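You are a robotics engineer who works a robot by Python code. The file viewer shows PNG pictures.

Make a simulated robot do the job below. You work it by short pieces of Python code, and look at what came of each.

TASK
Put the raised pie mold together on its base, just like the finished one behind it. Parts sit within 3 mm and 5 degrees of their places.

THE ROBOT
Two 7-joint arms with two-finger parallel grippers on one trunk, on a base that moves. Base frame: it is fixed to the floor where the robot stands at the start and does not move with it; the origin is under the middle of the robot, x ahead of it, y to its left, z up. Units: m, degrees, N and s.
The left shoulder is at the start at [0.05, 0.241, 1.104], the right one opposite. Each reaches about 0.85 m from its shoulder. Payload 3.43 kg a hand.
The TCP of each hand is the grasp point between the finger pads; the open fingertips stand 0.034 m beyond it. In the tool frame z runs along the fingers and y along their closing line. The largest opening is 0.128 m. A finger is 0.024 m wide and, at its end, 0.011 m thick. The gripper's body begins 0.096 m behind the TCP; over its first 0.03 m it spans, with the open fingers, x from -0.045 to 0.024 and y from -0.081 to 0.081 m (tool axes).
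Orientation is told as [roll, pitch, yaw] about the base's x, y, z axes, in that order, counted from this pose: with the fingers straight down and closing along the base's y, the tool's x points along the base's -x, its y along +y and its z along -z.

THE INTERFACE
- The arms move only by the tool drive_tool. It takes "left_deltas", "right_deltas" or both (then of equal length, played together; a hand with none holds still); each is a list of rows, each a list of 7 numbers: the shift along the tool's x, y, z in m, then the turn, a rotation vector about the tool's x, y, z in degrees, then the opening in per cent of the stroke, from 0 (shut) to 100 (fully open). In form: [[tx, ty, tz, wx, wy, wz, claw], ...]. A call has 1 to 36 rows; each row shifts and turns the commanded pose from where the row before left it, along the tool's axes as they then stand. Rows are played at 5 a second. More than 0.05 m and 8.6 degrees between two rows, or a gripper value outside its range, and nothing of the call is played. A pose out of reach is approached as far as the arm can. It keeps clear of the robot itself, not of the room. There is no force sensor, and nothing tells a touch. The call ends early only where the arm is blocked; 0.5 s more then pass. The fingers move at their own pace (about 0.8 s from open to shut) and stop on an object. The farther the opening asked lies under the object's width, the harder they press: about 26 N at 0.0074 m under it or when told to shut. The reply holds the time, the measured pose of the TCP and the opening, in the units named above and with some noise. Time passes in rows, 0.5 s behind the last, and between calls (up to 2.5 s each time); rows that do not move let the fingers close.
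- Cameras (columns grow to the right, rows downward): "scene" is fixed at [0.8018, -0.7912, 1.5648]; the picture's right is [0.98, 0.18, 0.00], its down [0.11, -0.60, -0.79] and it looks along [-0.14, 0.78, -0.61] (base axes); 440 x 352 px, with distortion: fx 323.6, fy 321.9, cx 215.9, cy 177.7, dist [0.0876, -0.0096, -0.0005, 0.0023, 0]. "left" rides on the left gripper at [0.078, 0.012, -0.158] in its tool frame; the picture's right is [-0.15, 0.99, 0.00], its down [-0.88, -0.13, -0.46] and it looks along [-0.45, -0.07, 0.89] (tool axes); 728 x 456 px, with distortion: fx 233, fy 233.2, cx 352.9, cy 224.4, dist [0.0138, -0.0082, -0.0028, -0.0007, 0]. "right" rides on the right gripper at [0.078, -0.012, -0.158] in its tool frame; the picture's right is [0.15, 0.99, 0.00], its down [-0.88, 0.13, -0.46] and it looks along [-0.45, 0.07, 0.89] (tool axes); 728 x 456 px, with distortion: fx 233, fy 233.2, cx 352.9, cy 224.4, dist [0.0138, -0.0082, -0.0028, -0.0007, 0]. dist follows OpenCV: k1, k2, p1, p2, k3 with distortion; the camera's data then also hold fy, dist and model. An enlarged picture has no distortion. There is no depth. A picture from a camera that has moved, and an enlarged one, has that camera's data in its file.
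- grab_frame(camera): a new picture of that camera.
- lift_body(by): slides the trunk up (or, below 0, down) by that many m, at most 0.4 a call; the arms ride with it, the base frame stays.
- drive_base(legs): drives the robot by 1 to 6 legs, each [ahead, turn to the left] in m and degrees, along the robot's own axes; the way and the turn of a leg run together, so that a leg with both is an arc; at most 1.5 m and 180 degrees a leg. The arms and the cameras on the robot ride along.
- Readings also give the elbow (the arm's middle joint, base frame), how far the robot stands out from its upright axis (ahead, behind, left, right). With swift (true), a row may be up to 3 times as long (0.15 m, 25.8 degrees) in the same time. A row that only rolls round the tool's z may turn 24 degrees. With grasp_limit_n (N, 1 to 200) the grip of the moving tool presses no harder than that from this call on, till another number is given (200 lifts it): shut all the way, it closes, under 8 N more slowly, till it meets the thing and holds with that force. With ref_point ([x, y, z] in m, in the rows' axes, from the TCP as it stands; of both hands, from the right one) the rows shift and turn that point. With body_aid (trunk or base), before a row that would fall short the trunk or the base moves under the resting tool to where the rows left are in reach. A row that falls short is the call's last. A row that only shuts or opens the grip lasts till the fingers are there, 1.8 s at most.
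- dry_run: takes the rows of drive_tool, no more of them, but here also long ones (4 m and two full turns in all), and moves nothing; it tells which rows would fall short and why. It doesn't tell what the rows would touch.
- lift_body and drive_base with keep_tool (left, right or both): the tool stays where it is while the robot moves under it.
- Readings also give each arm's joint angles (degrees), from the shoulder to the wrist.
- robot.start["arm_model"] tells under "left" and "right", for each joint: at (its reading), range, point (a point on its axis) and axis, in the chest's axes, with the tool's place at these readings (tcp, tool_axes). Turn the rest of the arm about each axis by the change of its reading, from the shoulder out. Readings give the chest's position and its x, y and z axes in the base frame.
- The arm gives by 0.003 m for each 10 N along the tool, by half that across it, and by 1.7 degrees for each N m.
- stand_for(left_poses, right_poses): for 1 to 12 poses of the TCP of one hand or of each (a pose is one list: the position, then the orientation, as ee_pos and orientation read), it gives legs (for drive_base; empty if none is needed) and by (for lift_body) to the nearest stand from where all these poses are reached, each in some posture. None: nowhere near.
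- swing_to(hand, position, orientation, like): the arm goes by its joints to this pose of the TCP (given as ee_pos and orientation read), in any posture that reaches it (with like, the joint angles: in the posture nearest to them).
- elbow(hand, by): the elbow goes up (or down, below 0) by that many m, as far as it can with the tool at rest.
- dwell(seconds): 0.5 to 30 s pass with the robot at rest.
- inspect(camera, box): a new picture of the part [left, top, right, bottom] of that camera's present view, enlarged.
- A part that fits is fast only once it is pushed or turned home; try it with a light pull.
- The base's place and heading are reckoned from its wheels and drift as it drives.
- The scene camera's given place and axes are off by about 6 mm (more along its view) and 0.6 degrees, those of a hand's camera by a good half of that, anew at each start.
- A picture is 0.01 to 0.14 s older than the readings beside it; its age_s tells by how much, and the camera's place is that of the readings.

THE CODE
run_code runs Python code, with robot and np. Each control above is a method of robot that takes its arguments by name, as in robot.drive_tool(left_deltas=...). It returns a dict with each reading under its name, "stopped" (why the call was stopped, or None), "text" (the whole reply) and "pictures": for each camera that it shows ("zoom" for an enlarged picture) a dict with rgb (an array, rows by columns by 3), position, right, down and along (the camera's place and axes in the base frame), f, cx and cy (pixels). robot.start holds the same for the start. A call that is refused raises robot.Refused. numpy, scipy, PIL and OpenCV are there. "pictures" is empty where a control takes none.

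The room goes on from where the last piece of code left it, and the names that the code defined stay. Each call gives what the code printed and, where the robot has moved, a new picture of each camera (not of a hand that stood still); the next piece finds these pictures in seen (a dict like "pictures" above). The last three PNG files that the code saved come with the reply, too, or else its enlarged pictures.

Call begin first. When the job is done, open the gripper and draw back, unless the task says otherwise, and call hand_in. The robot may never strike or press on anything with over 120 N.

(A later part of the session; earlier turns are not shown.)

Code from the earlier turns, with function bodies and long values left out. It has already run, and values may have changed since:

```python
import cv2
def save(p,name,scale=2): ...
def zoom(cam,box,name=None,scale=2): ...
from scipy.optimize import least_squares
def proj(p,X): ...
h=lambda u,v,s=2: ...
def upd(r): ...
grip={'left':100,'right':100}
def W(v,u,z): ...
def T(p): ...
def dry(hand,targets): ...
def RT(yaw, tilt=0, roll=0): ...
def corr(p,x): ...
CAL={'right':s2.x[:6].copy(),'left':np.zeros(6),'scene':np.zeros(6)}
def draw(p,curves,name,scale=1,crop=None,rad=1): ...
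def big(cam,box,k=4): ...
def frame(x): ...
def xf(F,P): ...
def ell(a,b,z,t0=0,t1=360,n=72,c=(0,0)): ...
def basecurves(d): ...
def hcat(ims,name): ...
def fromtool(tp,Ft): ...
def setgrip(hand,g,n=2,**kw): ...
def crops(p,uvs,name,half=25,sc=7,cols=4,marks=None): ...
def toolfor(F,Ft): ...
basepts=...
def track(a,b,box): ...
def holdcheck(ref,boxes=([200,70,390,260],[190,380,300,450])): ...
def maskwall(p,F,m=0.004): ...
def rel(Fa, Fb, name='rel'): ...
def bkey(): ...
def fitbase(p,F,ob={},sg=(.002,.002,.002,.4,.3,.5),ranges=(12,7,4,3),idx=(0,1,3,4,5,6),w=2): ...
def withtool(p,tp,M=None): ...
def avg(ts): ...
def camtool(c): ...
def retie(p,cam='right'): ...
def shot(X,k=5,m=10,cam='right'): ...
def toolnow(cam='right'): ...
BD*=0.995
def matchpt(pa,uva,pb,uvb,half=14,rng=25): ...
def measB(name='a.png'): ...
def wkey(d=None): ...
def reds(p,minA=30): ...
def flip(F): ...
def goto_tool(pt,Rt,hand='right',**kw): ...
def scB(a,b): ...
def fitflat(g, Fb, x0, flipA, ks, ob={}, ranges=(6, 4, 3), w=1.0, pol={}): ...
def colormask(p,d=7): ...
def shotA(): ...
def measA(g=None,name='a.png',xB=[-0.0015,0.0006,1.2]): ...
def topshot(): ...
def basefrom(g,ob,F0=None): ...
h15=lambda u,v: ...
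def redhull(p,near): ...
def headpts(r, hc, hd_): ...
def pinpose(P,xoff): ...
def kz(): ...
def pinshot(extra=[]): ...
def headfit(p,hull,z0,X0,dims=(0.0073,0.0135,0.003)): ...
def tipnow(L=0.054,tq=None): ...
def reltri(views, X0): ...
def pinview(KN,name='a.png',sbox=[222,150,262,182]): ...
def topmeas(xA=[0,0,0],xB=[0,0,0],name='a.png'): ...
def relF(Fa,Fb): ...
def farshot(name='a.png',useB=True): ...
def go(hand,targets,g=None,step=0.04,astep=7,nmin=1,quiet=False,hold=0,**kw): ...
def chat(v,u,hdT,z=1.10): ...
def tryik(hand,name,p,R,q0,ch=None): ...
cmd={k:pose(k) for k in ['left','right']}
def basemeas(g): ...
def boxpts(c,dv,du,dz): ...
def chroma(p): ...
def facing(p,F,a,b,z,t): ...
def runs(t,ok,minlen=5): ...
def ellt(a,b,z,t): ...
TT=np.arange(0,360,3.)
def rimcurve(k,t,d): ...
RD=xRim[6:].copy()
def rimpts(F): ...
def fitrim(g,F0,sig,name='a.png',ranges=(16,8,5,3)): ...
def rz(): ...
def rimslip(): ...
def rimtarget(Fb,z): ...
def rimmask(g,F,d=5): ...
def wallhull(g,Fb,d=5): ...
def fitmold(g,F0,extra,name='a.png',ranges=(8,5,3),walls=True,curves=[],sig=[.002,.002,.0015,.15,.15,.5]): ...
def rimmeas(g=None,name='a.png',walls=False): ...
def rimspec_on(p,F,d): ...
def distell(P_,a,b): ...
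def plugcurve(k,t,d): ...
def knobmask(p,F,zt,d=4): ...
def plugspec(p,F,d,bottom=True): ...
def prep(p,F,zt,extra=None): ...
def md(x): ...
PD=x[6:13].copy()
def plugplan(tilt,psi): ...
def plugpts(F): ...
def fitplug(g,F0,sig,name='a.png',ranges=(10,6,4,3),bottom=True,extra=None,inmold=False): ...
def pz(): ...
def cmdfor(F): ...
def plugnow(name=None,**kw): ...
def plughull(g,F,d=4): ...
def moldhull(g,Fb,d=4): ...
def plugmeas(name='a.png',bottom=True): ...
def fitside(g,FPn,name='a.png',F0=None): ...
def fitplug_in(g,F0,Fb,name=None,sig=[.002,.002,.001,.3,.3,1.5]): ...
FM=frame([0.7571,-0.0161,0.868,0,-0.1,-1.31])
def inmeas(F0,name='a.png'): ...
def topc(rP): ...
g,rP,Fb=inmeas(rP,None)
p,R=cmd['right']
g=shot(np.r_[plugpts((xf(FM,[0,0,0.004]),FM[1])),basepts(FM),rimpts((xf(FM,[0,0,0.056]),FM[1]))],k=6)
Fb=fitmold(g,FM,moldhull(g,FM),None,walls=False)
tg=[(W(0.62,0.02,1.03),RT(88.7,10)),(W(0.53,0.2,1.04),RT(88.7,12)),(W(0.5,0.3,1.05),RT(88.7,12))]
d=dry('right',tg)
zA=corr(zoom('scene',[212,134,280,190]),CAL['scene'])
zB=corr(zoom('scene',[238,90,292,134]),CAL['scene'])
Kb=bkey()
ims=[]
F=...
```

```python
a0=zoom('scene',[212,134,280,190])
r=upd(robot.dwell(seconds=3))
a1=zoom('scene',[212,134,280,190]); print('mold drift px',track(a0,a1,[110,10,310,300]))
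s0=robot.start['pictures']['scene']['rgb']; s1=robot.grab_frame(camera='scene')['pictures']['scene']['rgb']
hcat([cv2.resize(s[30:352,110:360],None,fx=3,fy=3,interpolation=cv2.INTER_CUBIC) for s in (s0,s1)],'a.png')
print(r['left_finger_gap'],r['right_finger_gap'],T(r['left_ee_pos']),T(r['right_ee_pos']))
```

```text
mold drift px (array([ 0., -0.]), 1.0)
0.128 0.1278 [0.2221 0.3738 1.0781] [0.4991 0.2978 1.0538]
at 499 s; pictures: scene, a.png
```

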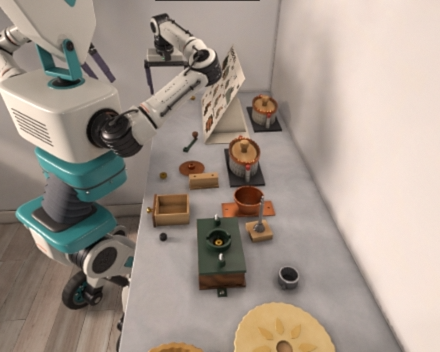

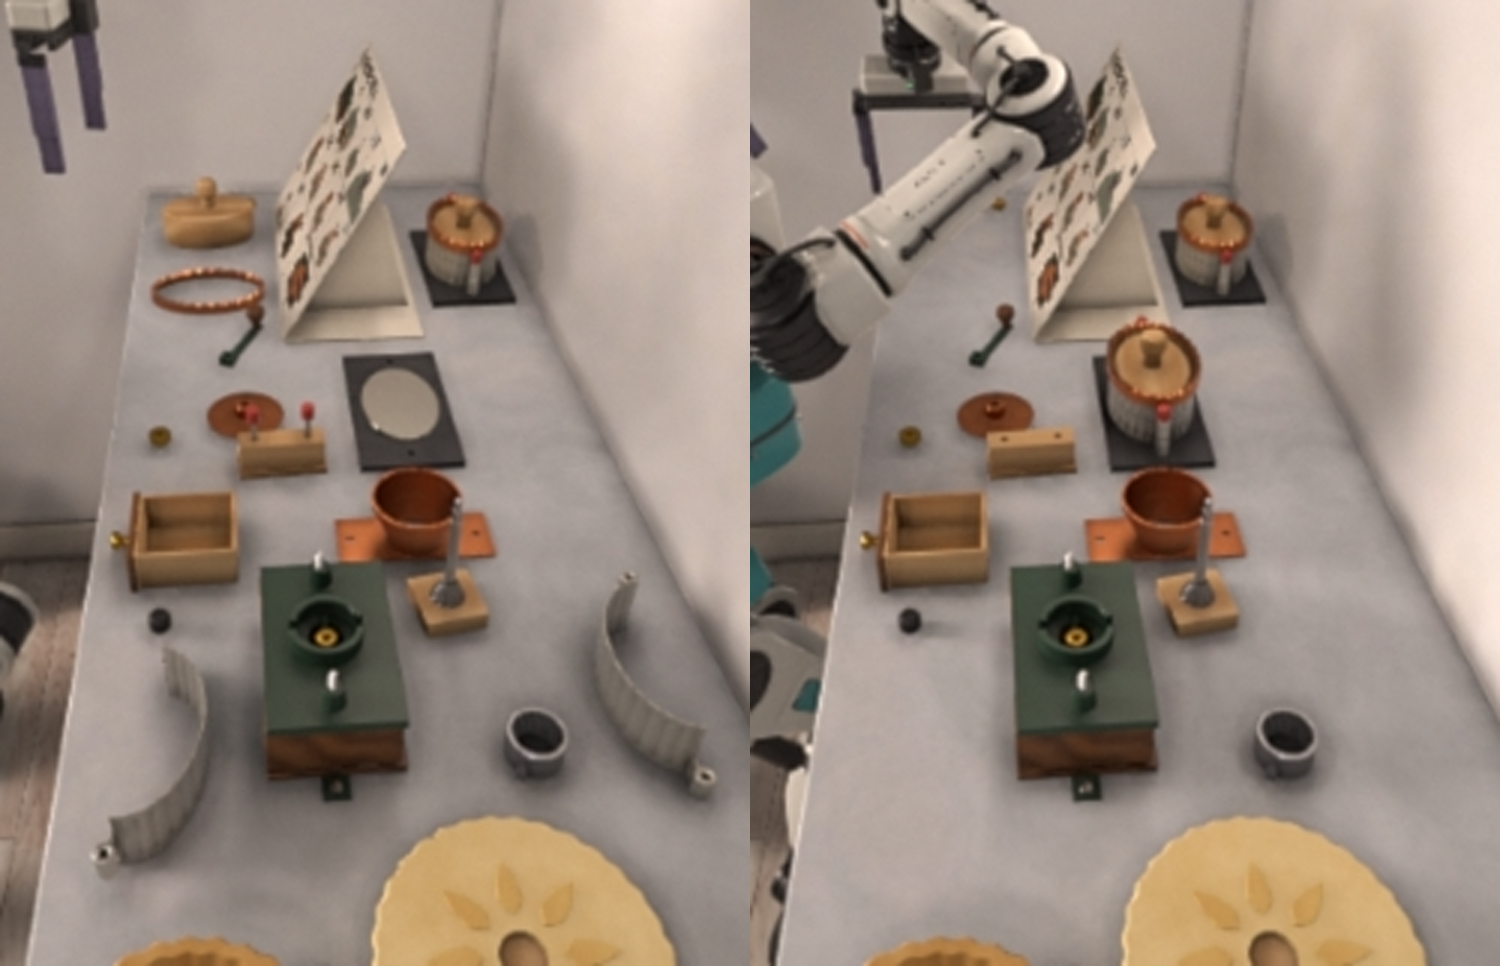

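Request:
hand_in()

```text
Handed in.
```

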